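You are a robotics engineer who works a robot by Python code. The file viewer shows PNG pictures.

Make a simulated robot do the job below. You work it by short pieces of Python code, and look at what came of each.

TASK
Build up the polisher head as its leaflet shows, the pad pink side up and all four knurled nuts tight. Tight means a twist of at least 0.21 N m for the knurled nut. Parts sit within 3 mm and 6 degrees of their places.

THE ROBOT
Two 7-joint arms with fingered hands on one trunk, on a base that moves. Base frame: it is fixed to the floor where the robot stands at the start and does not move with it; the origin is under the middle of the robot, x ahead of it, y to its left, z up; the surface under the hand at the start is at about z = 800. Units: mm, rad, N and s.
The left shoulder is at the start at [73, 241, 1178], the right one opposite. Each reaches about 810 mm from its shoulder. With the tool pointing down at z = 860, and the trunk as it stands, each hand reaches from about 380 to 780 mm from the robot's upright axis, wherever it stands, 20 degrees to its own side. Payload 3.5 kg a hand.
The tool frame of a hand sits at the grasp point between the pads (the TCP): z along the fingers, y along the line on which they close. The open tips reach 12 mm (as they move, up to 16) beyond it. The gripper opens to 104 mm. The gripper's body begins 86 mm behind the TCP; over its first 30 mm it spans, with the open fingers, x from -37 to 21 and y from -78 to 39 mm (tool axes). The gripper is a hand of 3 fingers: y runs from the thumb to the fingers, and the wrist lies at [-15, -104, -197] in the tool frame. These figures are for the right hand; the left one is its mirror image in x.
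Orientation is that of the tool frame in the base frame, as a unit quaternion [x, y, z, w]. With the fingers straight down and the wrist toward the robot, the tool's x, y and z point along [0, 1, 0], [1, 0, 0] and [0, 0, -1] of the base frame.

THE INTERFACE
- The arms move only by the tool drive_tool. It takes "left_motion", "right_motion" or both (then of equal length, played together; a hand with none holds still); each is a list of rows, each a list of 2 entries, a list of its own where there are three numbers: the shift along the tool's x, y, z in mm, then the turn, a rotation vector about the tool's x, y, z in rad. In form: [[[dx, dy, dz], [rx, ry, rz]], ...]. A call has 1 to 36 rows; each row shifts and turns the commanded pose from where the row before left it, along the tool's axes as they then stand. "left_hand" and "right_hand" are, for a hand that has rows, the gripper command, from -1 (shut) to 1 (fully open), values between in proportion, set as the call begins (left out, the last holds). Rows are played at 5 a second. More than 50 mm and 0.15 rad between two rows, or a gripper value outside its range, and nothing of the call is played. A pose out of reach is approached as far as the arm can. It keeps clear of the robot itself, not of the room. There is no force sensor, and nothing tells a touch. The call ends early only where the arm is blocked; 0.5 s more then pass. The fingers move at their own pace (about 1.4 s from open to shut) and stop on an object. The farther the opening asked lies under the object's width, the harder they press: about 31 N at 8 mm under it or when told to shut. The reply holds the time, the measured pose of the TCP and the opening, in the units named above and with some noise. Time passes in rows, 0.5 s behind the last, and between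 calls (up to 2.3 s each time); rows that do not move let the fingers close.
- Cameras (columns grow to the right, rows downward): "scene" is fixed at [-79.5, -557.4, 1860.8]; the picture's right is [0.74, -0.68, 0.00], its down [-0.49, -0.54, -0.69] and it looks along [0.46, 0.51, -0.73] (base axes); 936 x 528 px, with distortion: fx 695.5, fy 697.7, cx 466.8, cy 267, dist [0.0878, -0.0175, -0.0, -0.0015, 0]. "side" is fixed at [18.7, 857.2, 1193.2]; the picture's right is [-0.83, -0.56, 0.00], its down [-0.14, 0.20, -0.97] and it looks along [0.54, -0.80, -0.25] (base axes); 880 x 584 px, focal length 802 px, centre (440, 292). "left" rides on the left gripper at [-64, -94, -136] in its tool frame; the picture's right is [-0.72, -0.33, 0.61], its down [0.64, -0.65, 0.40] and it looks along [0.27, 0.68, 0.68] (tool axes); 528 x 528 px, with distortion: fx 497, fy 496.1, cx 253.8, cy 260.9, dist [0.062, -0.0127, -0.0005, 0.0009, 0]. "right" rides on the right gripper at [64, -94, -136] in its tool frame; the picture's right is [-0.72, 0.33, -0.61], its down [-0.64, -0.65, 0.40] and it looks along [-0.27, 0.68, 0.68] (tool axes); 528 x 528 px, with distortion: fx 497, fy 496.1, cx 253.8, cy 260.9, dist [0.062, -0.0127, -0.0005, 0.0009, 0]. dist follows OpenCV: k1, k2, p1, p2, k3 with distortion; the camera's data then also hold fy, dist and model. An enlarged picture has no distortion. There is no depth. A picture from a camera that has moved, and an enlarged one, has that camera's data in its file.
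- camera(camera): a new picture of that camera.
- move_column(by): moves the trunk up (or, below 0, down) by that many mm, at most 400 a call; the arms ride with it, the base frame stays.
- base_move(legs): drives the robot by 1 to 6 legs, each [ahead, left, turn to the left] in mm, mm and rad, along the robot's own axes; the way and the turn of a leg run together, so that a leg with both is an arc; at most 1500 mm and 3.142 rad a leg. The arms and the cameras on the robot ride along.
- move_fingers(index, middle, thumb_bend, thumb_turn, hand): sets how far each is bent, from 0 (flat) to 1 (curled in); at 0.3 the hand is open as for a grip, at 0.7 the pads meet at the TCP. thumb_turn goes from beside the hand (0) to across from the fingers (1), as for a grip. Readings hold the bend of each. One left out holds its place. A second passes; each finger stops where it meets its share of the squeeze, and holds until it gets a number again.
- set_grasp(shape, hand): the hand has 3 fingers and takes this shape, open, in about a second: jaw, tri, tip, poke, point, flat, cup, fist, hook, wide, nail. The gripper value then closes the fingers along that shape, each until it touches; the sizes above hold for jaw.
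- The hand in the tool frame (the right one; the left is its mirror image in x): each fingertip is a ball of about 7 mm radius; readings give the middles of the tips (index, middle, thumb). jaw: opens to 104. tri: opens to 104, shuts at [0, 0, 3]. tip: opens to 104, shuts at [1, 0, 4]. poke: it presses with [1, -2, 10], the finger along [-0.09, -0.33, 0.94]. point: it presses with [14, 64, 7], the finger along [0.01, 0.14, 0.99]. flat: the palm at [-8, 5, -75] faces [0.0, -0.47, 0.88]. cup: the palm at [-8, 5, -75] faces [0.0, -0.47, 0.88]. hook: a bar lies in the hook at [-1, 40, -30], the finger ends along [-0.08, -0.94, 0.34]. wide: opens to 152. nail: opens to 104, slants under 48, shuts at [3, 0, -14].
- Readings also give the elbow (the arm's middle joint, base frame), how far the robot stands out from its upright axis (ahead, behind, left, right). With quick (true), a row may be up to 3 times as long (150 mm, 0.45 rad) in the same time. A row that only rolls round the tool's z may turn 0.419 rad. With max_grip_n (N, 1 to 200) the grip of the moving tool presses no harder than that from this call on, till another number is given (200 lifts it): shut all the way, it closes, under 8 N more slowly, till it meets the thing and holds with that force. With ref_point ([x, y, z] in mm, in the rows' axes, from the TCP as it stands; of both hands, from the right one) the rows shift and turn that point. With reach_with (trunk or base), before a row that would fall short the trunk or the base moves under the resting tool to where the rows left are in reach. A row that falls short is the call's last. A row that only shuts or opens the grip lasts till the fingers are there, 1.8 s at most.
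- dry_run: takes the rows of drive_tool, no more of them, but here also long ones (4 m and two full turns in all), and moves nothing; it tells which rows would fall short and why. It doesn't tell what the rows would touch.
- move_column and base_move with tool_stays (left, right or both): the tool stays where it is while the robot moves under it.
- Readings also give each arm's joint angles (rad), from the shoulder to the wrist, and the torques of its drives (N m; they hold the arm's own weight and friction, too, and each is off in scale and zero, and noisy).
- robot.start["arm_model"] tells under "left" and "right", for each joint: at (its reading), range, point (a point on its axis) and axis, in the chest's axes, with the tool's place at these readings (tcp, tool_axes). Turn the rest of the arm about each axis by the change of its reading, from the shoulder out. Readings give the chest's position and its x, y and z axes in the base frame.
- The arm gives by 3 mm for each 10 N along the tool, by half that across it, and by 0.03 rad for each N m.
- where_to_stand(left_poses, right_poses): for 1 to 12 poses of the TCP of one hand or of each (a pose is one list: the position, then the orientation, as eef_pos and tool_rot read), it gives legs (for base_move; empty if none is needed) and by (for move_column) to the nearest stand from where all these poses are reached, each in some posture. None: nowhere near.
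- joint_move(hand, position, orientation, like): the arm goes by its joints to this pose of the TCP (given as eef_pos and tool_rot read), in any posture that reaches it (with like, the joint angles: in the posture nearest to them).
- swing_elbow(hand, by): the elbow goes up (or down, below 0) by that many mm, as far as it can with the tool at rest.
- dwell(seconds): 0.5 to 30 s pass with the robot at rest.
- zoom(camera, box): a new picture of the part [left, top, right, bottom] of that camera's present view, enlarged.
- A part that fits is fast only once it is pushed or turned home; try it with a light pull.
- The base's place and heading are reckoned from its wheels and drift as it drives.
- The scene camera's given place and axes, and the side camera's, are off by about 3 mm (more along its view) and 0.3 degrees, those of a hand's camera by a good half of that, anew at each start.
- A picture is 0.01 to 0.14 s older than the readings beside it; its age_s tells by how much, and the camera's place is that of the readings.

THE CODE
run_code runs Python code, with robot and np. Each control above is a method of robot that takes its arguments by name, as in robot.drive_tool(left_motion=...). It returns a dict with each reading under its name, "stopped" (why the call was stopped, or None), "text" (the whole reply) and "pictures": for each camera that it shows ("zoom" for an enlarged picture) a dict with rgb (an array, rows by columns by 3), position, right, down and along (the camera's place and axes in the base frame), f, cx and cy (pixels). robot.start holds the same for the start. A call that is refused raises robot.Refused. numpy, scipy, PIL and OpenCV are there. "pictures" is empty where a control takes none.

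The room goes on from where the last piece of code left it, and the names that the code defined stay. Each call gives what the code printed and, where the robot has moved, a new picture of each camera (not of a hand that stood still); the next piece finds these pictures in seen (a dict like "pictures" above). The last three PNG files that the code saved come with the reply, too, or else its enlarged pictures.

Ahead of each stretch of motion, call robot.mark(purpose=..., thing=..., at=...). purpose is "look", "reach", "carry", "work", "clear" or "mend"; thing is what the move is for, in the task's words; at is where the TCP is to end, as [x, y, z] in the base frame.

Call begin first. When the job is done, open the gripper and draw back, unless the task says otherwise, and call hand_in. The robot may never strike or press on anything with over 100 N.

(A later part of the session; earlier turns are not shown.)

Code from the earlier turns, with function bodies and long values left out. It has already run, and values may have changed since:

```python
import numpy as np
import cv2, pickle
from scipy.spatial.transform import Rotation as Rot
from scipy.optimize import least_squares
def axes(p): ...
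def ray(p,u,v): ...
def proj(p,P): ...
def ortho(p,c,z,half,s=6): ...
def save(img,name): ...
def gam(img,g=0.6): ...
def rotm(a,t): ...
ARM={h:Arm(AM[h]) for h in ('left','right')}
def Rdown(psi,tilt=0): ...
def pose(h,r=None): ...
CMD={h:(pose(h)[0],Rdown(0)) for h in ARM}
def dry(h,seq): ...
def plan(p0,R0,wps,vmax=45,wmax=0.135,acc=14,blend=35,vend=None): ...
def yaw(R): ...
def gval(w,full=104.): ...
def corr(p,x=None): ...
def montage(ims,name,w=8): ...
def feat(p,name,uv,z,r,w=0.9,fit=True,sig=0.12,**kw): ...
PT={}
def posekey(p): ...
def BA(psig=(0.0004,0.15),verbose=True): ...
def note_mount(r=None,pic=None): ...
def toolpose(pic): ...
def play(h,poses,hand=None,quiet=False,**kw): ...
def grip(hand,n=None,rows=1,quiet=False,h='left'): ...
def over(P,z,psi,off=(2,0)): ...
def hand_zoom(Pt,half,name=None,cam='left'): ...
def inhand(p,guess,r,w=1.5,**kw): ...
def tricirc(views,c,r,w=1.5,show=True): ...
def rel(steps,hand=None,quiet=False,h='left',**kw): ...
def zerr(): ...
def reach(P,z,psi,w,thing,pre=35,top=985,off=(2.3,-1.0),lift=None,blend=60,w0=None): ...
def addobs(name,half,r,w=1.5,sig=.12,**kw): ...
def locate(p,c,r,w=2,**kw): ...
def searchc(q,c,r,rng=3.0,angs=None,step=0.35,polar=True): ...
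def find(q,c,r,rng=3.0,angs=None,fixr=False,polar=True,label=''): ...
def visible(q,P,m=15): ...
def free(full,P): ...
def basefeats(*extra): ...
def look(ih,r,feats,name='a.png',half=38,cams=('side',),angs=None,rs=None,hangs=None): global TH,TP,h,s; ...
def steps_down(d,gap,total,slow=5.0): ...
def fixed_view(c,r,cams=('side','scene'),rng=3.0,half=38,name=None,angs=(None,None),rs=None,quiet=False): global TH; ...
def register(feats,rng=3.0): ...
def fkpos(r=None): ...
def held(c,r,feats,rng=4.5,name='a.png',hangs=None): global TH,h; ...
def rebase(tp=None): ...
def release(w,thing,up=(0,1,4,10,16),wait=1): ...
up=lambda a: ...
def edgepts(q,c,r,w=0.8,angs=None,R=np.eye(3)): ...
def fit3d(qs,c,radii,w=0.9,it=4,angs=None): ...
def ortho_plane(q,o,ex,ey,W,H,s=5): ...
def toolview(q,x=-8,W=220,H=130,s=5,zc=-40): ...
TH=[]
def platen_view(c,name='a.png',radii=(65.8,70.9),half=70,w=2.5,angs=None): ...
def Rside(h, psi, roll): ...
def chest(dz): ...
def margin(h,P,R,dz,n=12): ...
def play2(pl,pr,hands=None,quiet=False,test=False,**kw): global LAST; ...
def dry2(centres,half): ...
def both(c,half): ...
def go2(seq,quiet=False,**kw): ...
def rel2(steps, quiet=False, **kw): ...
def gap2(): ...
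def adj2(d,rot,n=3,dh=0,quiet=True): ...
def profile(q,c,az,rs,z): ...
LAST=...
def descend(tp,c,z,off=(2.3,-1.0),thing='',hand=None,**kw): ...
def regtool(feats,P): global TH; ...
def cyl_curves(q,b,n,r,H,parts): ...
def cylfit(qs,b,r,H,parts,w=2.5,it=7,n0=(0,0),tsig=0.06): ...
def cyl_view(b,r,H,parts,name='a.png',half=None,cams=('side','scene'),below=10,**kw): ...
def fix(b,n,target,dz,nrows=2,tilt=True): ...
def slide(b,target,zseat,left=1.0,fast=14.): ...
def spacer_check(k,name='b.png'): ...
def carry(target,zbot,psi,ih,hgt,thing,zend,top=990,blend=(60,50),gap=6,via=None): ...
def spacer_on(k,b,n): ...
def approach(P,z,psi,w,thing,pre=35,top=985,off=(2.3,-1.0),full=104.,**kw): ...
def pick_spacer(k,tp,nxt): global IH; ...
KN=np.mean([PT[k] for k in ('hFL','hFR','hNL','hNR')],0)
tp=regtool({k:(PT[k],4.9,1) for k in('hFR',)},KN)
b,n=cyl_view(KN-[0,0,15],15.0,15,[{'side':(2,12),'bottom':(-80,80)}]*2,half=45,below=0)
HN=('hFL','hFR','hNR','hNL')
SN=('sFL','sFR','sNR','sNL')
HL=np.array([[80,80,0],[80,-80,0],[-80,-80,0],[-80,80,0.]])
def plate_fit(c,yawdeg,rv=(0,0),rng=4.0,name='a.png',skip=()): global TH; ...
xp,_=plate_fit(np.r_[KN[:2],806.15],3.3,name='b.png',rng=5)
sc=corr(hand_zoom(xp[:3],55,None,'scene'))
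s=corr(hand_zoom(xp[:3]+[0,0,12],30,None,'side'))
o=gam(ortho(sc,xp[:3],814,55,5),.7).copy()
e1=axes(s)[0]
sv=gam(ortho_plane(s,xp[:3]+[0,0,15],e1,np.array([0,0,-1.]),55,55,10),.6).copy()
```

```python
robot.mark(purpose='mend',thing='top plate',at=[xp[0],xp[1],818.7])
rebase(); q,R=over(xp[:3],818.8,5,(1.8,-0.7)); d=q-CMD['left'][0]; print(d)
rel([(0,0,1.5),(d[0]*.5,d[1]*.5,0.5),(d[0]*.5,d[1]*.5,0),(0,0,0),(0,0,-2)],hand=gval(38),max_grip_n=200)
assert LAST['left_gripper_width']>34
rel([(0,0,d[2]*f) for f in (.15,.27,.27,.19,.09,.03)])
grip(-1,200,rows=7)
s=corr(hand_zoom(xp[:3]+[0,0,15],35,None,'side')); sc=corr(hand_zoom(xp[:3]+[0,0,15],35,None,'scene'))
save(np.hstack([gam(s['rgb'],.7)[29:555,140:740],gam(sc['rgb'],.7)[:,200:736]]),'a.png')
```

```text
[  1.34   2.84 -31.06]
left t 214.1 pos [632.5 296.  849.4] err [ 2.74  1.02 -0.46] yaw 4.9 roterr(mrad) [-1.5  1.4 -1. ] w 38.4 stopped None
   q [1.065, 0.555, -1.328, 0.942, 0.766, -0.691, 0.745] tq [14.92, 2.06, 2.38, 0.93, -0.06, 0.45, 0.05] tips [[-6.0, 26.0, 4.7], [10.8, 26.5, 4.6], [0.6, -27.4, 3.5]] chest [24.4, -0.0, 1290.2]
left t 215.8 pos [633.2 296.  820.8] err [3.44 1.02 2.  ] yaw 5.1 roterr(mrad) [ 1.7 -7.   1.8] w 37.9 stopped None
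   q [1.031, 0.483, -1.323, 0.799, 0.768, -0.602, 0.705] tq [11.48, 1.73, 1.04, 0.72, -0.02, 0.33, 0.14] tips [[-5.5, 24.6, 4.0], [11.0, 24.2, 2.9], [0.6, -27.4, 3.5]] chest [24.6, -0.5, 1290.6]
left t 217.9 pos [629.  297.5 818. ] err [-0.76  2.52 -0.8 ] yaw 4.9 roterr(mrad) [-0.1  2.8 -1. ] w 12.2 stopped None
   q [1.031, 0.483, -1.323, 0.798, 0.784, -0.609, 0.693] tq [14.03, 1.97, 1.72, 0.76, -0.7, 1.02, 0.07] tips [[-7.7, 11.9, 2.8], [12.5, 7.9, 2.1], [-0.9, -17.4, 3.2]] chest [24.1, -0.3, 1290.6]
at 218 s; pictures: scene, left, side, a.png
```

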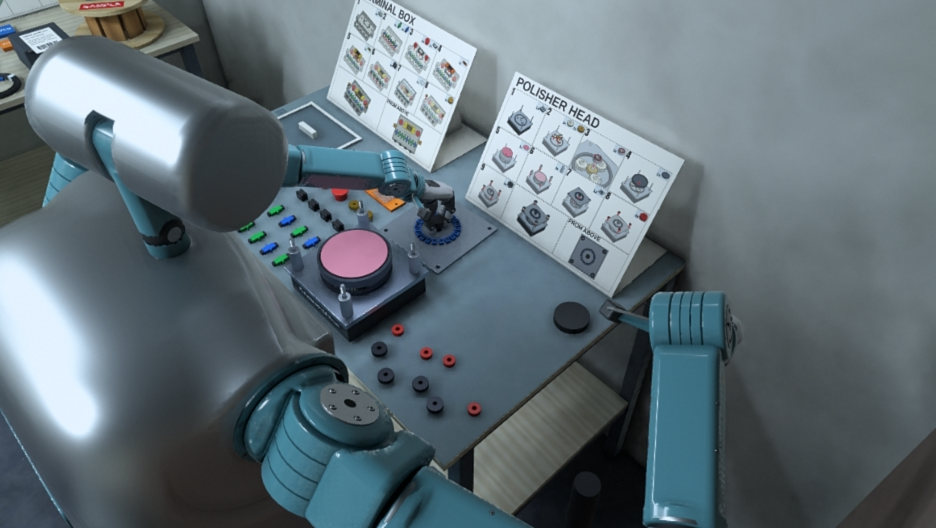

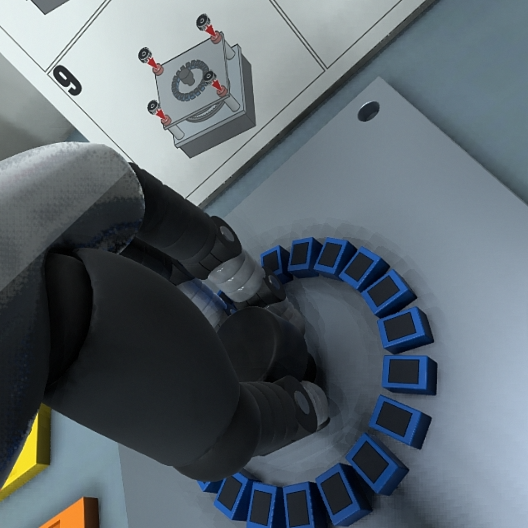

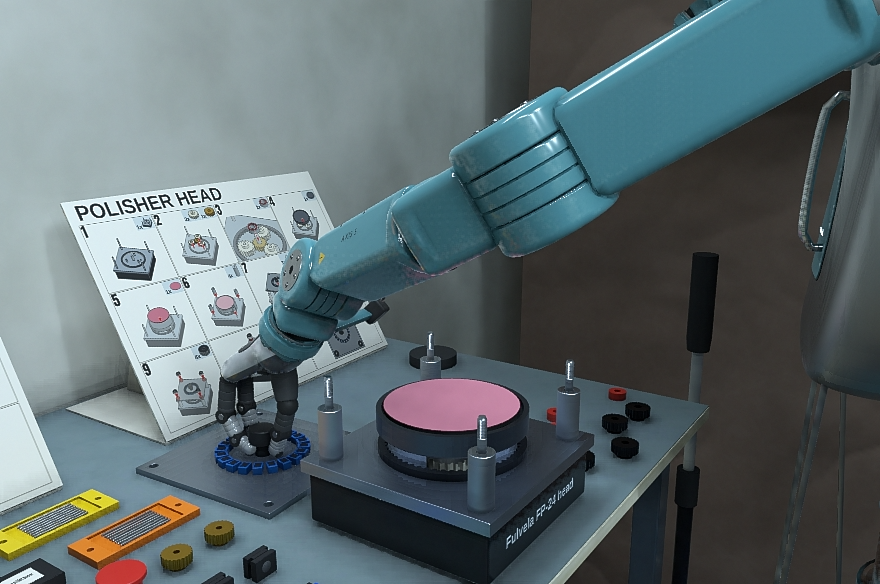

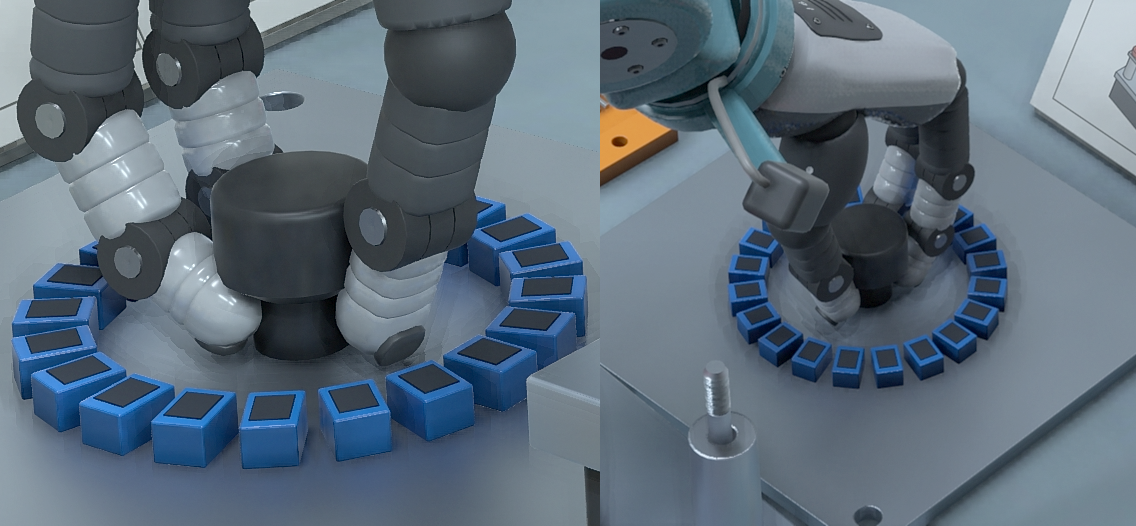

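```python
def plate_fit(c,yawdeg,rv=(0,0),rng=4.0,name='a.png',skip=()):
    global TH
    TH=[]; x0=np.r_[c,rv,np.radians(yawdeg)]; Pw=lambda x:x[:3]+Rot.from_rotvec(x[3:]).apply(HL); ob=[]
    for cm in ('side','scene'):
        for i,P in enumerate(Pw(x0)):
            if (cm,i) in skip: continue
            q=corr(hand_zoom(P,14,None,cm)); cc,rr,res=find(q,P,4.9,rng,label=cm[:2]+' '+HN[i])
            if abs(rr-4.9)<0.3 and res<0.13: ob.append((i,ray(q,*proj(q,cc)),cm))
            else: cv2.line(TH[-1],(0,119),(119,0),(255,0,0),1)
    montage(TH,name,8)
    if len(ob)<3: print('too few holes',len(ob)); return x0,Pw(x0)
    def rs(x):
        P=Pw(x); return np.array([np.cross(P[i]-o,d) for i,(o,d),cm in ob])
    s_=least_squares(lambda x:np.r_[rs(x).ravel(),(x-x0)/np.array([50,50,50,.5,.5,.5])*.1],x0,loss='cauchy',f_scale=.4); x=s_.x
    print('plate',x[:3],'rot deg',np.degrees(x[3:]),'used',[(cm[:2],i) for i,_,cm in ob],'res',np.linalg.norm(rs(x),axis=1))
    return x,Pw(x)
xp,_=plate_fit(xp[:3],np.degrees(xp[5]),name='b.png')
robot.mark(purpose='carry',thing='top plate',at=[399,272,933])
rel([(0,0,2),(0,0,4),(0,0,6),(0,0,6),(0,0,3),(0,0,1)])
xq,_=plate_fit(xp[:3]+[0,0,pose('left')[0][2]-818.5],np.degrees(xp[5]),rng=8)
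```

```text
plate [628.94 296.72 806.19] rot deg [ 0.04 -0.03  3.69] used [('si', 3), ('sc', 1), ('sc', 2), ('sc', 3)] res [0.06 0.01 0.   0.06]
left t 220.2 pos [632.  297.1 839.5] err [ 2.24  2.12 -1.3 ] yaw 4.9 roterr(mrad) [ 1.4  1.5 -1. ] w 10.5 stopped None
   q [1.047, 0.541, -1.309, 0.916, 0.757, -0.677, 0.731] tq [25.46, 2.72, 5.7, 2.9, -1.02, 1.91, 0.27] tips [[-8.0, 12.1, 3.6], [11.4, 7.7, 3.2], [1.3, -16.0, 2.2]] chest [26.8, 0.1, 1290.6]
plate [632.01 297.6  826.26] rot deg [-2.62  0.35  0.76] used [('si', 3), ('sc', 1), ('sc', 2), ('sc', 3)] res [0.1  0.04 0.   0.12]
at 220 s; pictures: scene, left, side, b.png, a.png
```

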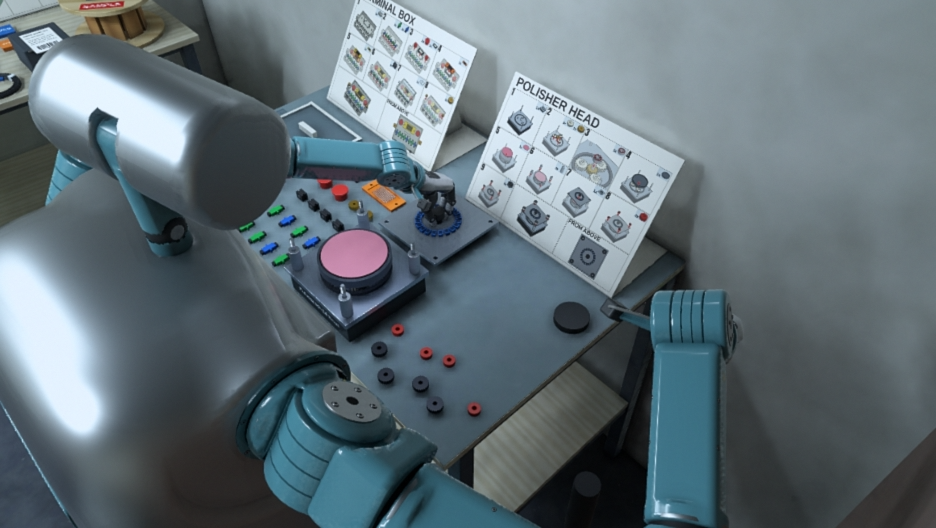

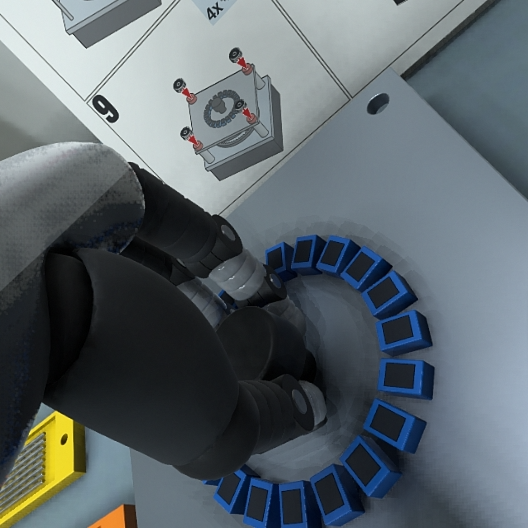

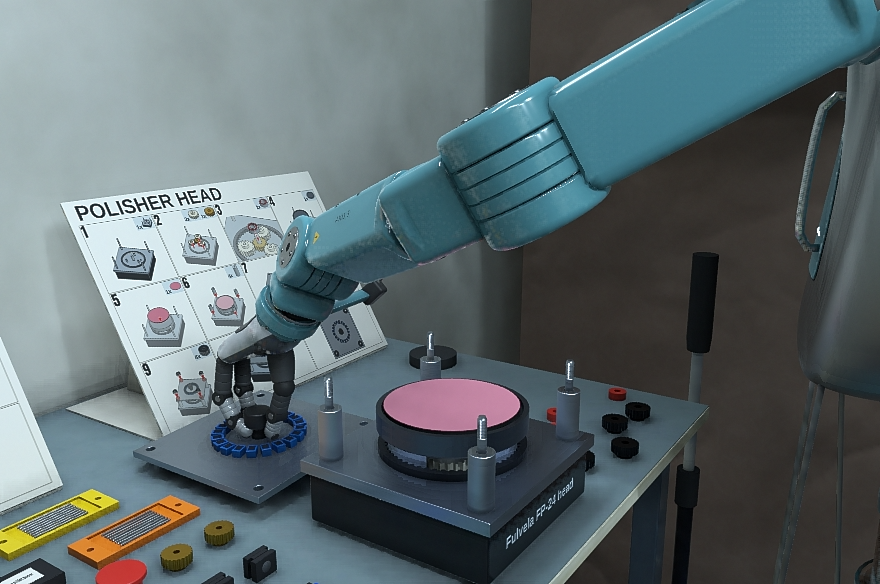

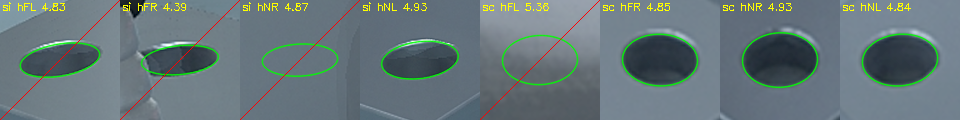

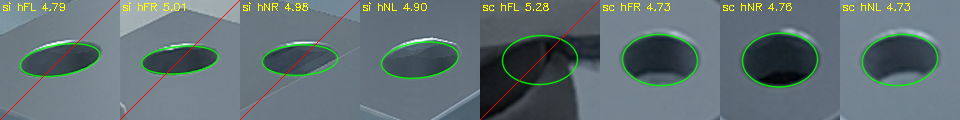

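```python
def plate_move(x,d,n=4,yaw_to=0.08,quiet=False,gain=1.0,settle=0):
    p,R=CMD['left']; Rc=Rot.from_rotvec([0,0,np.radians(yaw_to)])*Rot.from_rotvec(x[3:]).inv(); rot=Rc.as_rotvec()*gain; out=[]
    for k in range(1,n+1):
        t=k/n; t=t*t*(3-2*t) if n>2 else t*(2-t); Rr=Rot.from_rotvec(rot*t).as_matrix(); out.append((x[:3]+Rr@(p-x[:3])+np.array(d)*t,Rr@R))
    play('left',out+[out[-1]]*settle,quiet=quiet); return x[:3]+d
rebase(); c1=plate_move(xq,np.array([0,0,30.]),n=6)
xq,_=plate_fit(c1,0,rng=6); print('expected',c1)
```

```text
left t 221.8 pos [630.2 296.3 868.8] err [-1.57 -0.28 -0.61] yaw 4.3 roterr(mrad) [ 0.9  6.6 -0.3] w 10.5 stopped None
   q [1.079, 0.59, -1.307, 1.056, 0.693, -0.791, 0.784] tq [26.01, 2.68, 6.65, 2.84, -1.43, 1.69, 0.23] tips [[-8.0, 12.1, 3.6], [11.4, 7.7, 3.2], [1.3, -16.0, 2.2]] chest [26.9, 0.2, 1290.6]
plate [630.83 296.92 855.43] rot deg [-0.1   0.14  0.07] used [('si', 0), ('si', 1), ('si', 2), ('si', 3), ('sc', 1), ('sc', 2), ('sc', 3)] res [0.13 0.08 0.09 0.09 0.12 0.07 0.09]
expected [632.01 297.6  856.26]
at 222 s; pictures: scene, left, side, a.png
```

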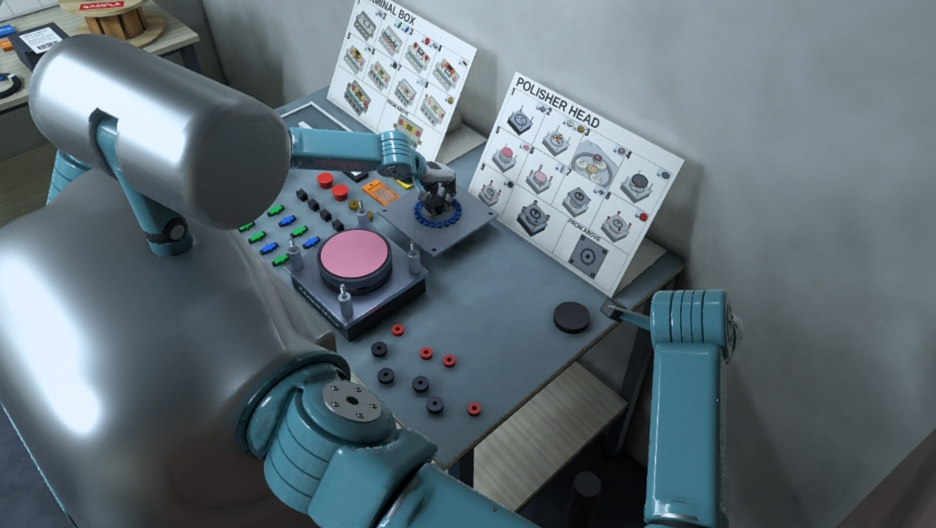

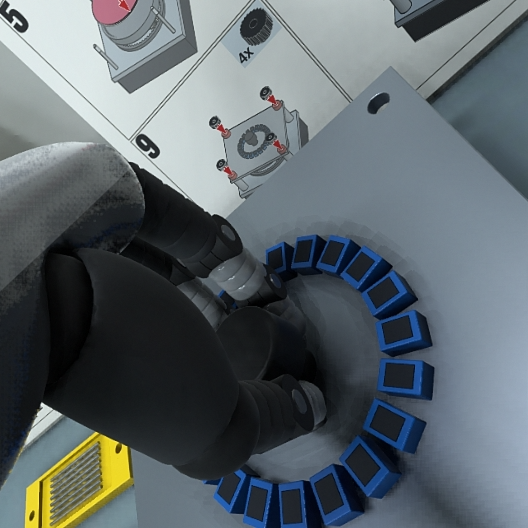

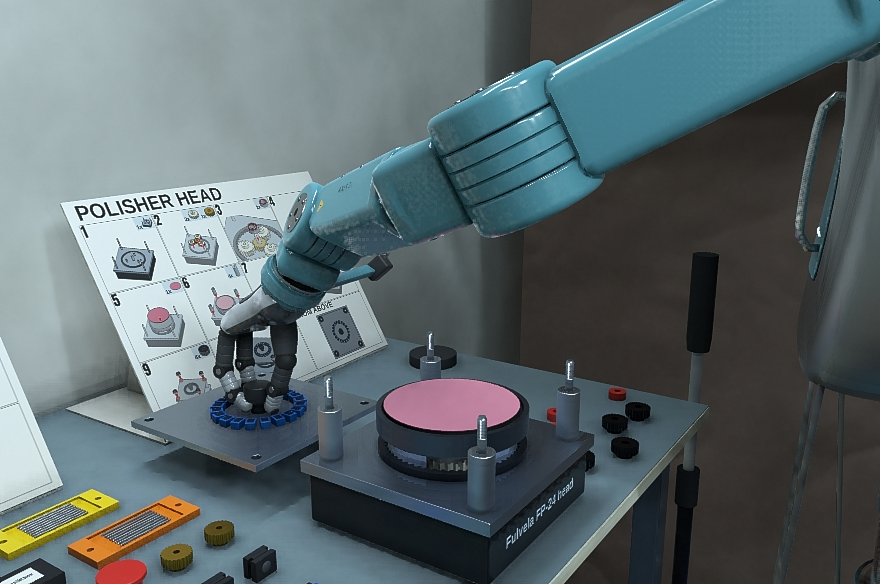

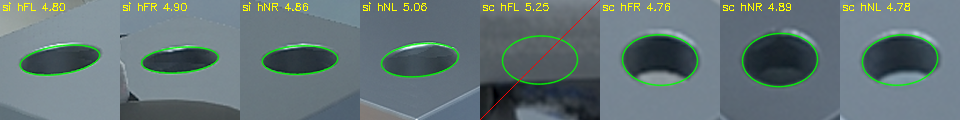

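```python
SC=np.mean([PT[k] for k in SN],0); p,R=CMD['left']; o=p-xq[:3]
wps=[(np.r_[xq[:2],975]+o,R,30),(np.r_[SC[:2],975]+o,R,14),(np.r_[SC[:2],959]+o,R)]
d=dry('left',[w[:2] for w in wps]+[(np.r_[SC[:2],920]+o,R)]); print(d['text'].split('\n')[0]); assert 'short' not in d['text']
P=plan(p,R,wps,vmax=22,acc=4,vend=3); print(len(P)); play('left',P+[P[-1]]*2)
xq,Hw=plate_fit(np.r_[SC[:2],959],0,rng=6); print(np.array([PT[k] for k in SN])-Hw)
```

```text
every row is in reach
23
left t 226.9 pos [399.5 272.  973. ] err [-0.39  0.13  0.02] yaw 4.3 roterr(mrad) [ 0.9  6.6 -0.3] w 10.4 stopped None
   q [0.963, 1.189, -1.318, 2.353, 0.483, -1.326, 1.33] tq [14.87, 3.78, 7.26, 3.24, -2.86, 0.68, 0.16] tips [[-8.0, 12.1, 3.6], [11.6, 9.5, 3.0], [-0.4, -16.0, 3.3]] chest [25.3, 0.6, 1291.1]
plate [400.49 272.08 959.3 ] rot deg [-1.55  0.41 -1.29] used [('si', 0), ('si', 2), ('si', 3), ('sc', 1), ('sc', 2), ('sc', 3)] res [0.08 0.06 0.04 0.03 0.03 0.03]
[[ -3.44   2.05 -13.23]
 [  0.48   2.05 -17.57]
 [  0.36  -1.78 -18.66]
 [ -3.56  -1.79 -14.31]]
at 227 s; pictures: scene, left, side, a.png
```

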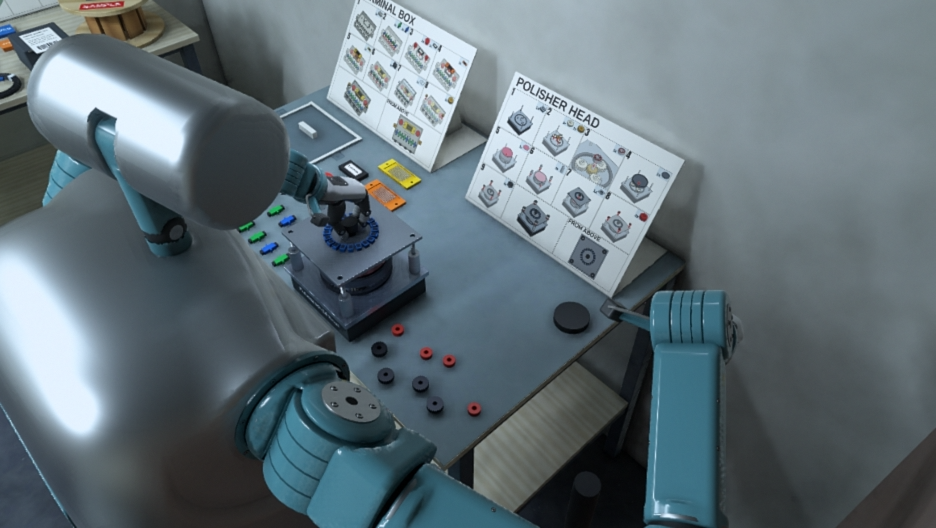

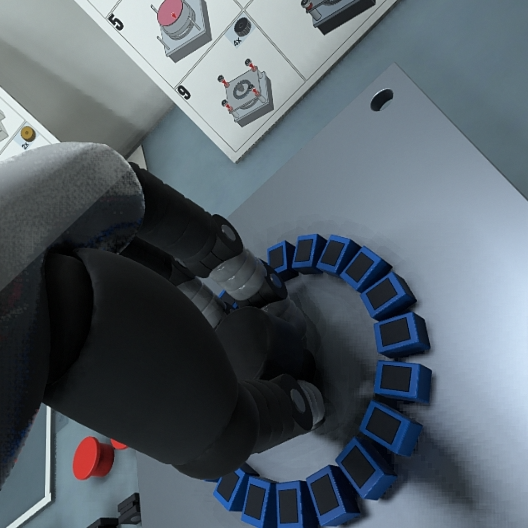

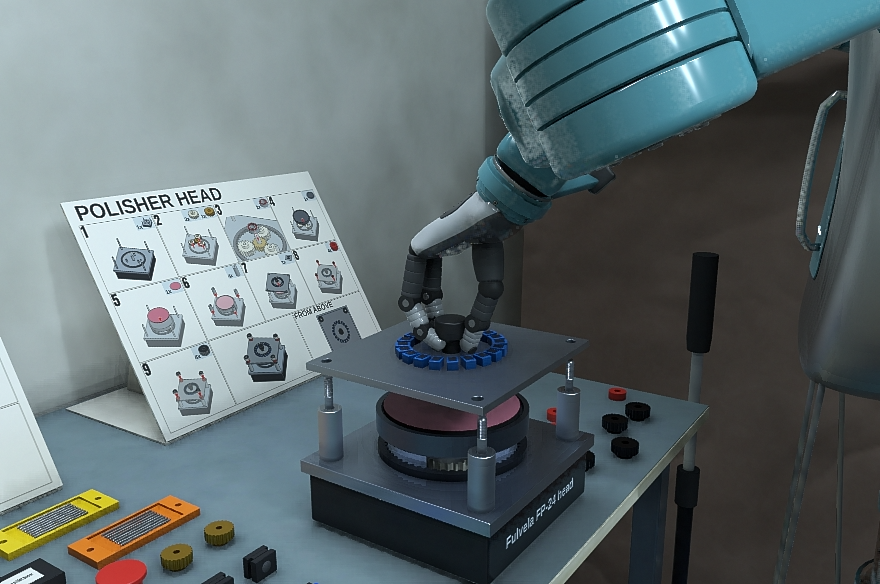

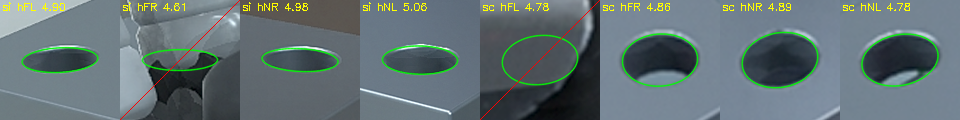

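```python
ST=np.array([PT[k] for k in SN])
rebase(); c1=plate_move(xq,np.r_[(SC-xq[:3])[:2],-5.5],n=4,settle=1,quiet=True)
xq,Hw=plate_fit(c1,0,rng=3); e=ST-Hw; print(e)
if abs(e[:,:2]).max()<1.3:
    c1=plate_move(xq,np.r_[(SC-xq[:3])[:2],-2.0],n=2,quiet=True)
    rel([(0,0,-1.5),(0,0,-1.5),(0,0,-2),(0,0,-2),(0,0,-2.5)])
    xq,Hw=plate_fit(c1-[0,0,9.5],0,rng=3,name='b.png'); print(ST-Hw)
```

```text
plate [398.38 272.26 953.93] rot deg [-0.11 -0.11 -0.12] used [('si', 0), ('si', 2), ('si', 3), ('sc', 1), ('sc', 2), ('sc', 3)] res [0.05 0.1  0.04 0.1  0.06 0.04]
[[  0.27   0.18 -10.57]
 [  0.95   0.28 -10.87]
 [  0.88  -0.29 -10.57]
 [  0.19  -0.39 -10.26]]
left t 230.2 pos [397.2 271.5 956. ] err [-0.74  0.3   0.32] yaw 5.6 roterr(mrad) [ 0.5  1.  -3.7] w 10.3 stopped None
   q [0.962, 1.161, -1.374, 2.342, 0.408, -1.356, 1.375] tq [14.43, 3.34, 6.98, 3.28, -3.28, 0.58, 0.23] tips [[-8.0, 12.1, 3.6], [12.0, 9.1, 3.2], [-0.4, -16.3, 2.8]] chest [27.0, 1.1, 1287.3]
plate [399.03 272.42 942.25] rot deg [-0.13 -0.13 -0.22] used [('si', 3), ('sc', 1), ('sc', 2), ('sc', 3)] res [0.04 0.03 0.01 0.06]
[[-0.52  0.17  1.09]
 [ 0.45  0.27  0.75]
 [ 0.37 -0.58  1.12]
 [-0.6  -0.68  1.47]]
at 230 s; pictures: scene, left, side, a.png, b.png
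```

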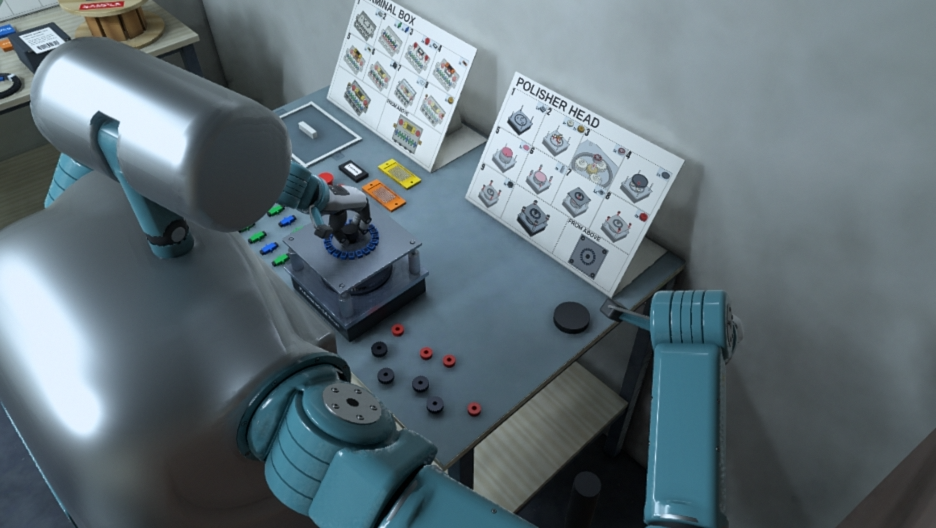

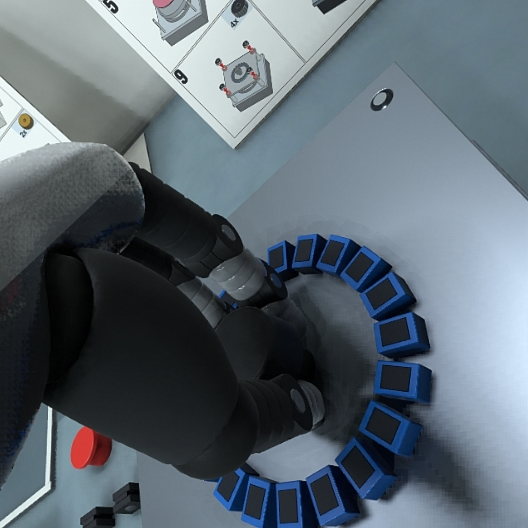

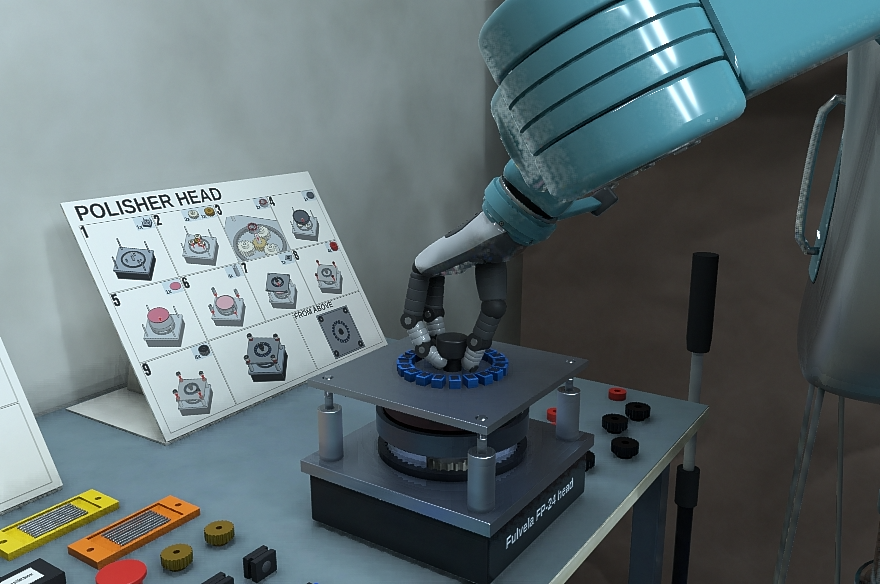

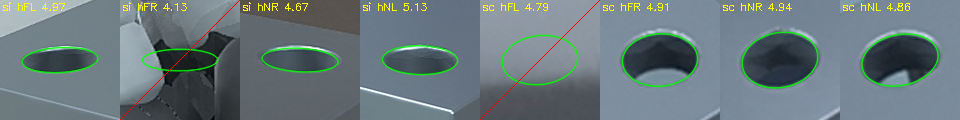

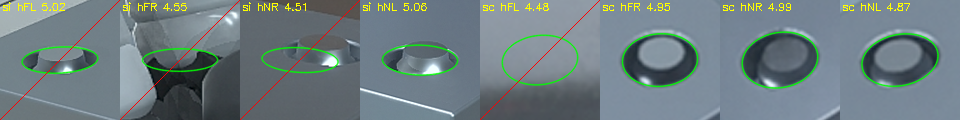

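```python
import inspect
p=CMD['left'][0]
robot.mark(purpose='carry',thing='top plate',at=(p+[0,0,-23]).tolist())
rel([(0,0,-2),(-0.05,-0.1,-4),(0,-0.1,-5.5),(0,0,-5),(0,0,-3.5),(0,0,-2),(0,0,-1)])
xq2,holes=plate_fit(np.array([398.95,272.2,920.3]),0.0,name='a.png')
hand_zoom(np.array([399,272,915]),130,'b.png','side')
```

```text
left t 231.9 pos [398.  270.7 933.4] err [ 0.11 -0.3   0.72] yaw 5.6 roterr(mrad) [ 0.5  1.  -3.7] w 10.3 stopped None
   q [0.915, 1.138, -1.393, 2.293, 0.346, -1.318, 1.393] tq [13.33, 3.98, 6.53, 3.71, -2.97, 0.63, 0.26] tips [[-8.0, 12.1, 3.6], [12.0, 9.1, 3.2], [-0.4, -16.3, 2.8]] chest [26.6, 1.0, 1287.4]
plate [399.56 272.36 920.23] rot deg [-0.01  0.02 -0.19] used [('si', 0), ('si', 3), ('sc', 1), ('sc', 2), ('sc', 3)] res [0.05 0.05 0.02 0.06 0.06]
at 232 s; pictures: scene, left, side, a.png, b.png
```

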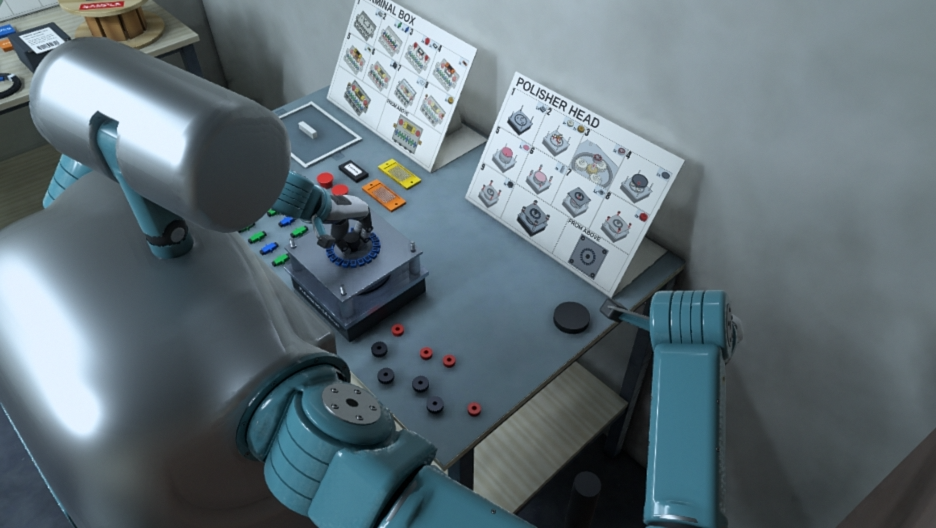

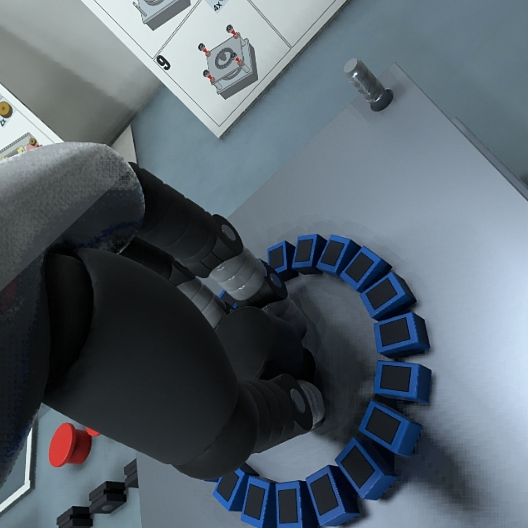

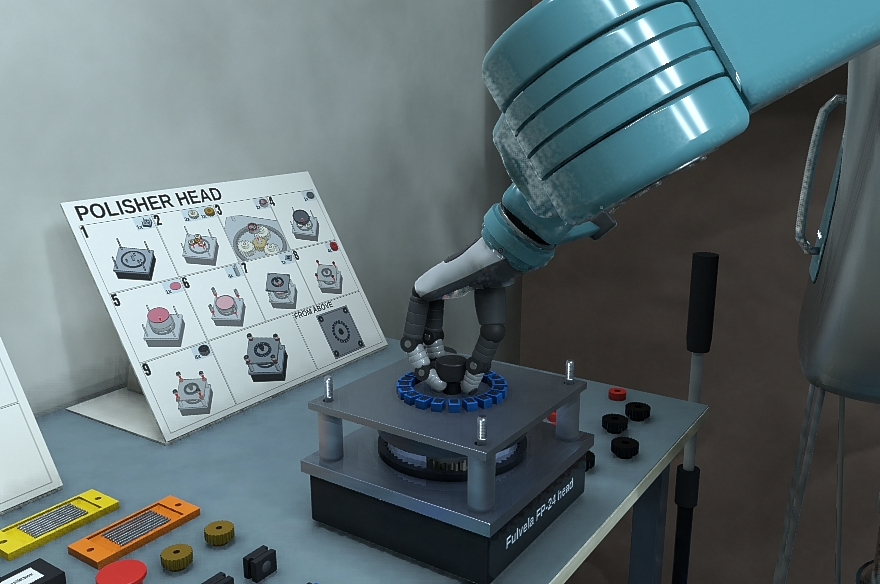

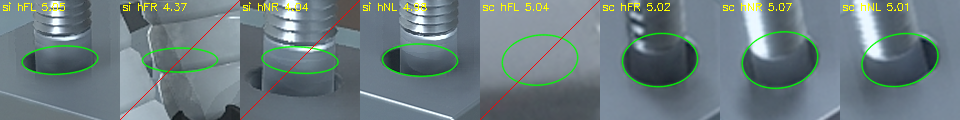

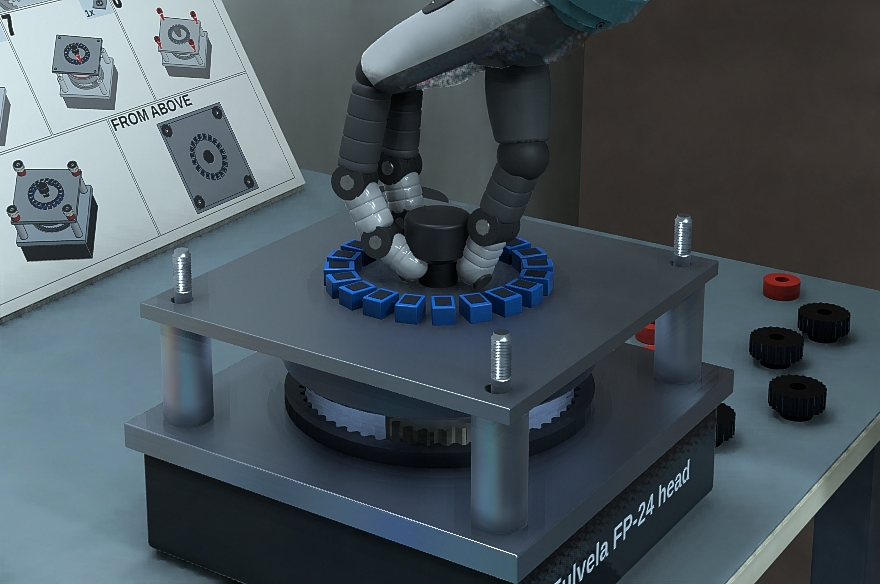

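```python
A=ARM['left']; print([m for m in dir(A) if not m.startswith('_')]); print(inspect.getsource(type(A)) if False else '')
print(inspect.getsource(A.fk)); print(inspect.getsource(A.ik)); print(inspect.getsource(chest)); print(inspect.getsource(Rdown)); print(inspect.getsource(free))
am=robot.start['arm_model']['left']; print(am)
p,R=CMD['left']; W=p+R@np.array([15,-104,-197.]); print('wrist',W)
q=corr(hand_zoom(W+[-20,20,-30],230,None,'side')); img=gam(q['rgb'],.8).copy()
E=np.array(LAST['left_elbow']); u=(E-W)/np.linalg.norm(E-W); print(u,np.linalg.norm(E-W))
def dr(P,col=(255,255,0)):
    for uv in proj(q,np.atleast_2d(P)): cv2.circle(img,tuple(np.round(uv).astype(int)),1,col,-1)
e1=np.cross(u,[0,0,1]); e1/=np.linalg.norm(e1); e2=np.cross(u,e1); th=np.linspace(0,2*np.pi,90)
for s in (-50,0,50): dr(W+s*u+60*(np.outer(np.cos(th),e1)+np.outer(np.sin(th),e2)))
dr(W+np.outer(np.arange(0,200,5),u),(255,0,0)); dr(W+np.outer(np.linspace(0,1,40),p+R@np.array([8,5,-75.])-W),(0,255,0))
save(img,'a.png')
```

```text
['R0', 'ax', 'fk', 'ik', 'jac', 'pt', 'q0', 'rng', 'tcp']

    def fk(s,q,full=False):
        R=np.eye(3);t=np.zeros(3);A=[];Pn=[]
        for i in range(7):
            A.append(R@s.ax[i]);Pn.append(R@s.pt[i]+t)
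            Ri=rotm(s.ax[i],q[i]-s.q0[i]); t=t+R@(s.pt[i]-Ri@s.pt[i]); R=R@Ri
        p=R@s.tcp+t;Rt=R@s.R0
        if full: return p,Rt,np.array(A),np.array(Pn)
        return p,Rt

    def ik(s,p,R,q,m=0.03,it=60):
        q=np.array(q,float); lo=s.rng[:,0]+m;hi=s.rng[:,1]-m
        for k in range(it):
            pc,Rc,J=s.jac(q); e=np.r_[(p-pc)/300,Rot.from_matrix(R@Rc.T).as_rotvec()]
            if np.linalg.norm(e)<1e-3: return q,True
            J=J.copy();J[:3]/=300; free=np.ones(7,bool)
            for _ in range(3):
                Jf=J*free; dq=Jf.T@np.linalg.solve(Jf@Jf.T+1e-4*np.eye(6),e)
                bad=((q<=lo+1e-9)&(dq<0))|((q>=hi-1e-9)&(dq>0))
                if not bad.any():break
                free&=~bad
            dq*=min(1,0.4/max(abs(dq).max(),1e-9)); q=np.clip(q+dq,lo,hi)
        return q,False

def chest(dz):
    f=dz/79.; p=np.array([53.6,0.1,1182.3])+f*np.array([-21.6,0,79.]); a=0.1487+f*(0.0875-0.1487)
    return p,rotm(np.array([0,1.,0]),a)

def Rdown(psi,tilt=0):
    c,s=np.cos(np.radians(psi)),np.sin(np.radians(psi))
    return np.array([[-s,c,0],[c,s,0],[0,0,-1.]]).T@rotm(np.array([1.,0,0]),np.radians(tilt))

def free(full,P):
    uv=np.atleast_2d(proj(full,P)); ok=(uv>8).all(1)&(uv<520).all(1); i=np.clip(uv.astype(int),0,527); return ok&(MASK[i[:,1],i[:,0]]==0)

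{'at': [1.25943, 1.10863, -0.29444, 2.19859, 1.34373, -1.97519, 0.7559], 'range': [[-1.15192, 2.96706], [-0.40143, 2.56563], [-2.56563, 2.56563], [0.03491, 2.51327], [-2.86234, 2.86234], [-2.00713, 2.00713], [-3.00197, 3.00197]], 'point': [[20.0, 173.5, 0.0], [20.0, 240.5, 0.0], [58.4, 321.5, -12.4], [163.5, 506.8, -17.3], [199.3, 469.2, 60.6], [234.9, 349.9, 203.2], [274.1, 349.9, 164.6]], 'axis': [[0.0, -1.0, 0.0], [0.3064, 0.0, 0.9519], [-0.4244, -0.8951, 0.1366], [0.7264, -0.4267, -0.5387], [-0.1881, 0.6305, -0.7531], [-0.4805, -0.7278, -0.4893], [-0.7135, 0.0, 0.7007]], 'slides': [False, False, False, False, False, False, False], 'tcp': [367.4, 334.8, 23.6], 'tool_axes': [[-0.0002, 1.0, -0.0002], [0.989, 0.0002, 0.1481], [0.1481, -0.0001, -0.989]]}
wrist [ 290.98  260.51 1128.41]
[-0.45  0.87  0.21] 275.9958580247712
at 232 s; pictures: a.png
```

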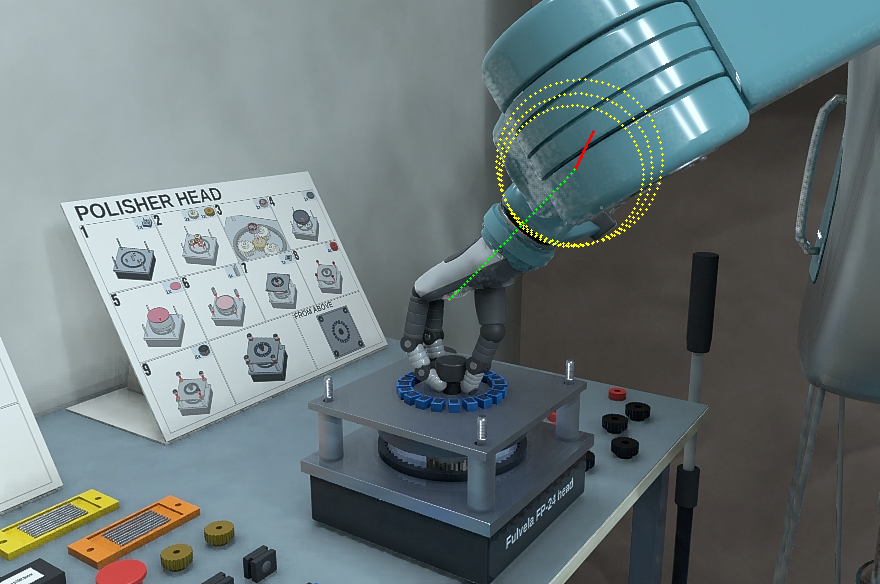

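```python
q=corr(hand_zoom(np.array([399,272,900.]),150,None,'scene'))
a=ortho(q,np.array([399,272.]),920.2,120,3); b=ortho(q,np.array([399,272.]),865.15,120,3)
save(np.hstack([gam(a,.7),gam(b,.7)]),'a.png')
def Rt(psi,roll=0):
    return Rdown(psi)@rotm(np.array([0,1.,0]),np.radians(roll))
print(Rt(0,7)@np.array([0,0,-100.]))
for dz in (110,160,200):
    print('trunk',dz)
    for k in ['c1','c2','c3','c4','n1','n2','n3','n4']:
        print(' ',k,[margin('left',[PT[k][0],PT[k][1],812],Rdown(ps),dz,6) for ps in (20,0,-20,-40,-60,-90,-120)])
    for k in ['sFL','sFR','sNR','sNL']:
        print(' ',k,[margin('left',[PT[k][0],PT[k][1],935],Rdown(ps),dz,6) for ps in (20,0,-20,-40,-60,-90,-120)],[margin('left',[PT[k][0],PT[k][1],985],Rdown(ps),dz,6) for ps in (20,0,-20,-40,-60,-90,-120)])
```

```text
[  0.   -12.19  99.25]
trunk 110
  c1 [np.float64(0.51), np.float64(0.6), np.float64(0.6), np.float64(0.66), np.float64(0.76), np.float64(0.72), np.float64(0.87)]
  c2 [np.float64(0.43), np.float64(0.67), np.float64(0.7), np.float64(0.73), np.float64(0.82), np.float64(0.69), np.float64(0.78)]
  c3 [np.float64(0.46), np.float64(0.68), np.float64(0.79), np.float64(0.86), np.float64(0.87), np.float64(0.76), np.float64(0.62)]
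  c4 [np.float64(0.24), np.float64(0.37), np.float64(0.48), np.float64(0.56), np.float64(0.59), np.float64(0.52), np.float64(0.37)]
  n1 [np.float64(0.37), np.float64(0.47), np.float64(0.46), np.float64(0.5), np.float64(0.58), np.float64(0.46), np.float64(0.73)]
  n2 [np.float64(0.26), np.float64(0.5), np.float64(0.46), np.float64(0.47), np.float64(0.53), np.float64(0.52), np.float64(0.63)]
  n3 [np.float64(0.31), np.float64(0.5), np.float64(0.64), np.float64(0.64), np.float64(0.7), np.float64(0.58), np.float64(0.74)]
  n4 [np.float64(0.31), np.float64(0.47), np.float64(0.66), np.float64(0.72), np.float64(0.76), np.float64(0.63), np.float64(0.61)]
  sFL [np.float64(0.59), np.float64(0.63), np.float64(0.74), np.float64(0.89), np.float64(0.86), np.float64(0.75), np.float64(0.44)] [np.float64(0.51), np.float64(0.55), np.float64(0.66), np.float64(0.81), np.float64(0.91), np.float64(0.71), np.float64(0.47)]
  sFR [np.float64(0.52), np.float64(0.54), np.float64(0.58), np.float64(0.68), np.float64(0.83), np.float64(0.91), np.float64(0.69)] [np.float64(0.43), np.float64(0.46), np.float64(0.5), np.float64(0.6), np.float64(0.75), np.float64(0.92), np.float64(0.63)]
  sNR [np.float64(0.04), np.float64(0.0), np.float64(0.03), np.float64(0.1), np.float64(0.21), np.float64(0.4), np.float64(0.58)] [-1, -1, -1, -1, np.float64(0.11), np.float64(0.32), np.float64(0.5)]
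  sNL [np.float64(0.06), np.float64(0.12), np.float64(0.22), np.float64(0.34), np.float64(0.47), np.float64(0.66), np.float64(0.74)] [-1, np.float64(0.01), np.float64(0.12), np.float64(0.25), np.float64(0.39), np.float64(0.58), np.float64(0.66)]
trunk 160
  c1 [np.float64(0.66), np.float64(0.82), np.float64(0.83), np.float64(0.89), np.float64(0.65), np.float64(0.79), np.float64(0.83)]
  c2 [np.float64(0.6), np.float64(0.77), np.float64(0.86), np.float64(0.92), np.float64(0.77), np.float64(0.72), np.float64(0.64)]
  c3 [np.float64(0.51), np.float64(0.63), np.float64(0.72), np.float64(0.77), np.float64(0.76), np.float64(0.67), np.float64(0.41)]
  c4 [np.float64(0.17), np.float64(0.31), np.float64(0.42), np.float64(0.49), np.float64(0.51), np.float64(0.42), -1]
  n1 [np.float64(0.54), np.float64(0.69), np.float64(0.68), np.float64(0.72), np.float64(0.78), np.float64(0.54), np.float64(0.76)]
  n2 [np.float64(0.43), np.float64(0.67), np.float64(0.68), np.float64(0.69), np.float64(0.76), np.float64(0.22), np.float64(0.65)]
  n3 [np.float64(0.46), np.float64(0.67), np.float64(0.77), np.float64(0.84), np.float64(0.83), np.float64(0.38), np.float64(0.64)]
  n4 [np.float64(0.39), np.float64(0.51), np.float64(0.62), np.float64(0.69), np.float64(0.72), np.float64(0.41), np.float64(0.51)]
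  sFL [np.float64(0.75), np.float64(0.8), np.float64(0.9), np.float64(1.0), np.float64(0.77), np.float64(0.7), -1] [np.float64(0.64), np.float64(0.69), np.float64(0.79), np.float64(0.95), np.float64(0.84), np.float64(0.72), np.float64(0.4)]
  sFR [np.float64(0.65), np.float64(0.71), np.float64(0.75), np.float64(0.85), np.float64(0.93), np.float64(0.86), np.float64(0.67)] [np.float64(0.55), np.float64(0.6), np.float64(0.64), np.float64(0.74), np.float64(0.9), np.float64(0.89), np.float64(0.66)]
  sNR [np.float64(0.21), np.float64(0.18), np.float64(0.2), np.float64(0.27), np.float64(0.38), np.float64(0.56), np.float64(0.75)] [np.float64(0.08), np.float64(0.04), np.float64(0.07), np.float64(0.14), np.float64(0.26), np.float64(0.45), np.float64(0.64)]
  sNL [np.float64(0.23), np.float64(0.28), np.float64(0.37), np.float64(0.49), np.float64(0.63), np.float64(0.75), np.float64(0.78)] [np.float64(0.1), np.float64(0.15), np.float64(0.25), np.float64(0.38), np.float64(0.52), np.float64(0.71), np.float64(0.73)]
trunk 200
  c1 [np.float64(0.79), np.float64(0.93), np.float64(1.0), np.float64(0.95), np.float64(0.45), np.float64(0.81), np.float64(0.51)]
  c2 [np.float64(0.59), np.float64(0.7), np.float64(0.79), np.float64(0.83), np.float64(0.63), np.float64(0.7), -1]
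  c3 [np.float64(0.43), np.float64(0.55), np.float64(0.64), np.float64(0.68), np.float64(0.57), np.float64(0.52), -1]
  c4 [np.float64(0.04), np.float64(0.22), np.float64(0.34), np.float64(0.41), np.float64(0.4), np.float64(0.27), -1]
  n1 [np.float64(0.68), np.float64(0.88), np.float64(0.88), np.float64(0.92), np.float64(0.73), np.float64(0.03), np.float64(0.82)]
  n2 [np.float64(0.58), np.float64(0.81), np.float64(0.87), np.float64(0.89), np.float64(0.8), np.float64(0.13), np.float64(0.72)]
  n3 [np.float64(0.5), np.float64(0.61), np.float64(0.71), np.float64(0.77), np.float64(0.78), np.float64(0.02), np.float64(0.52)]
  n4 [np.float64(0.33), np.float64(0.46), np.float64(0.56), np.float64(0.63), np.float64(0.65), np.float64(0.54), np.float64(0.38)]
  sFL [np.float64(0.91), np.float64(0.95), np.float64(0.98), np.float64(0.93), np.float64(0.7), np.float64(0.41), -1] [np.float64(0.78), np.float64(0.82), np.float64(0.93), np.float64(1.0), np.float64(0.77), np.float64(0.7), -1]
  sFR [np.float64(0.76), np.float64(0.86), np.float64(0.91), np.float64(0.94), np.float64(0.87), np.float64(0.81), np.float64(0.18)] [np.float64(0.65), np.float64(0.73), np.float64(0.77), np.float64(0.88), np.float64(0.94), np.float64(0.85), np.float64(0.64)]
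  sNR [np.float64(0.36), np.float64(0.33), np.float64(0.35), np.float64(0.42), np.float64(0.53), np.float64(0.59), np.float64(0.77)] [np.float64(0.21), np.float64(0.18), np.float64(0.21), np.float64(0.28), np.float64(0.39), np.float64(0.58), np.float64(0.77)]
  sNL [np.float64(0.38), np.float64(0.42), np.float64(0.51), np.float64(0.63), np.float64(0.77), np.float64(0.7), np.float64(0.78)] [np.float64(0.23), np.float64(0.28), np.float64(0.38), np.float64(0.5), np.float64(0.64), np.float64(0.75), np.float64(0.76)]
at 232 s; pictures: a.png
```

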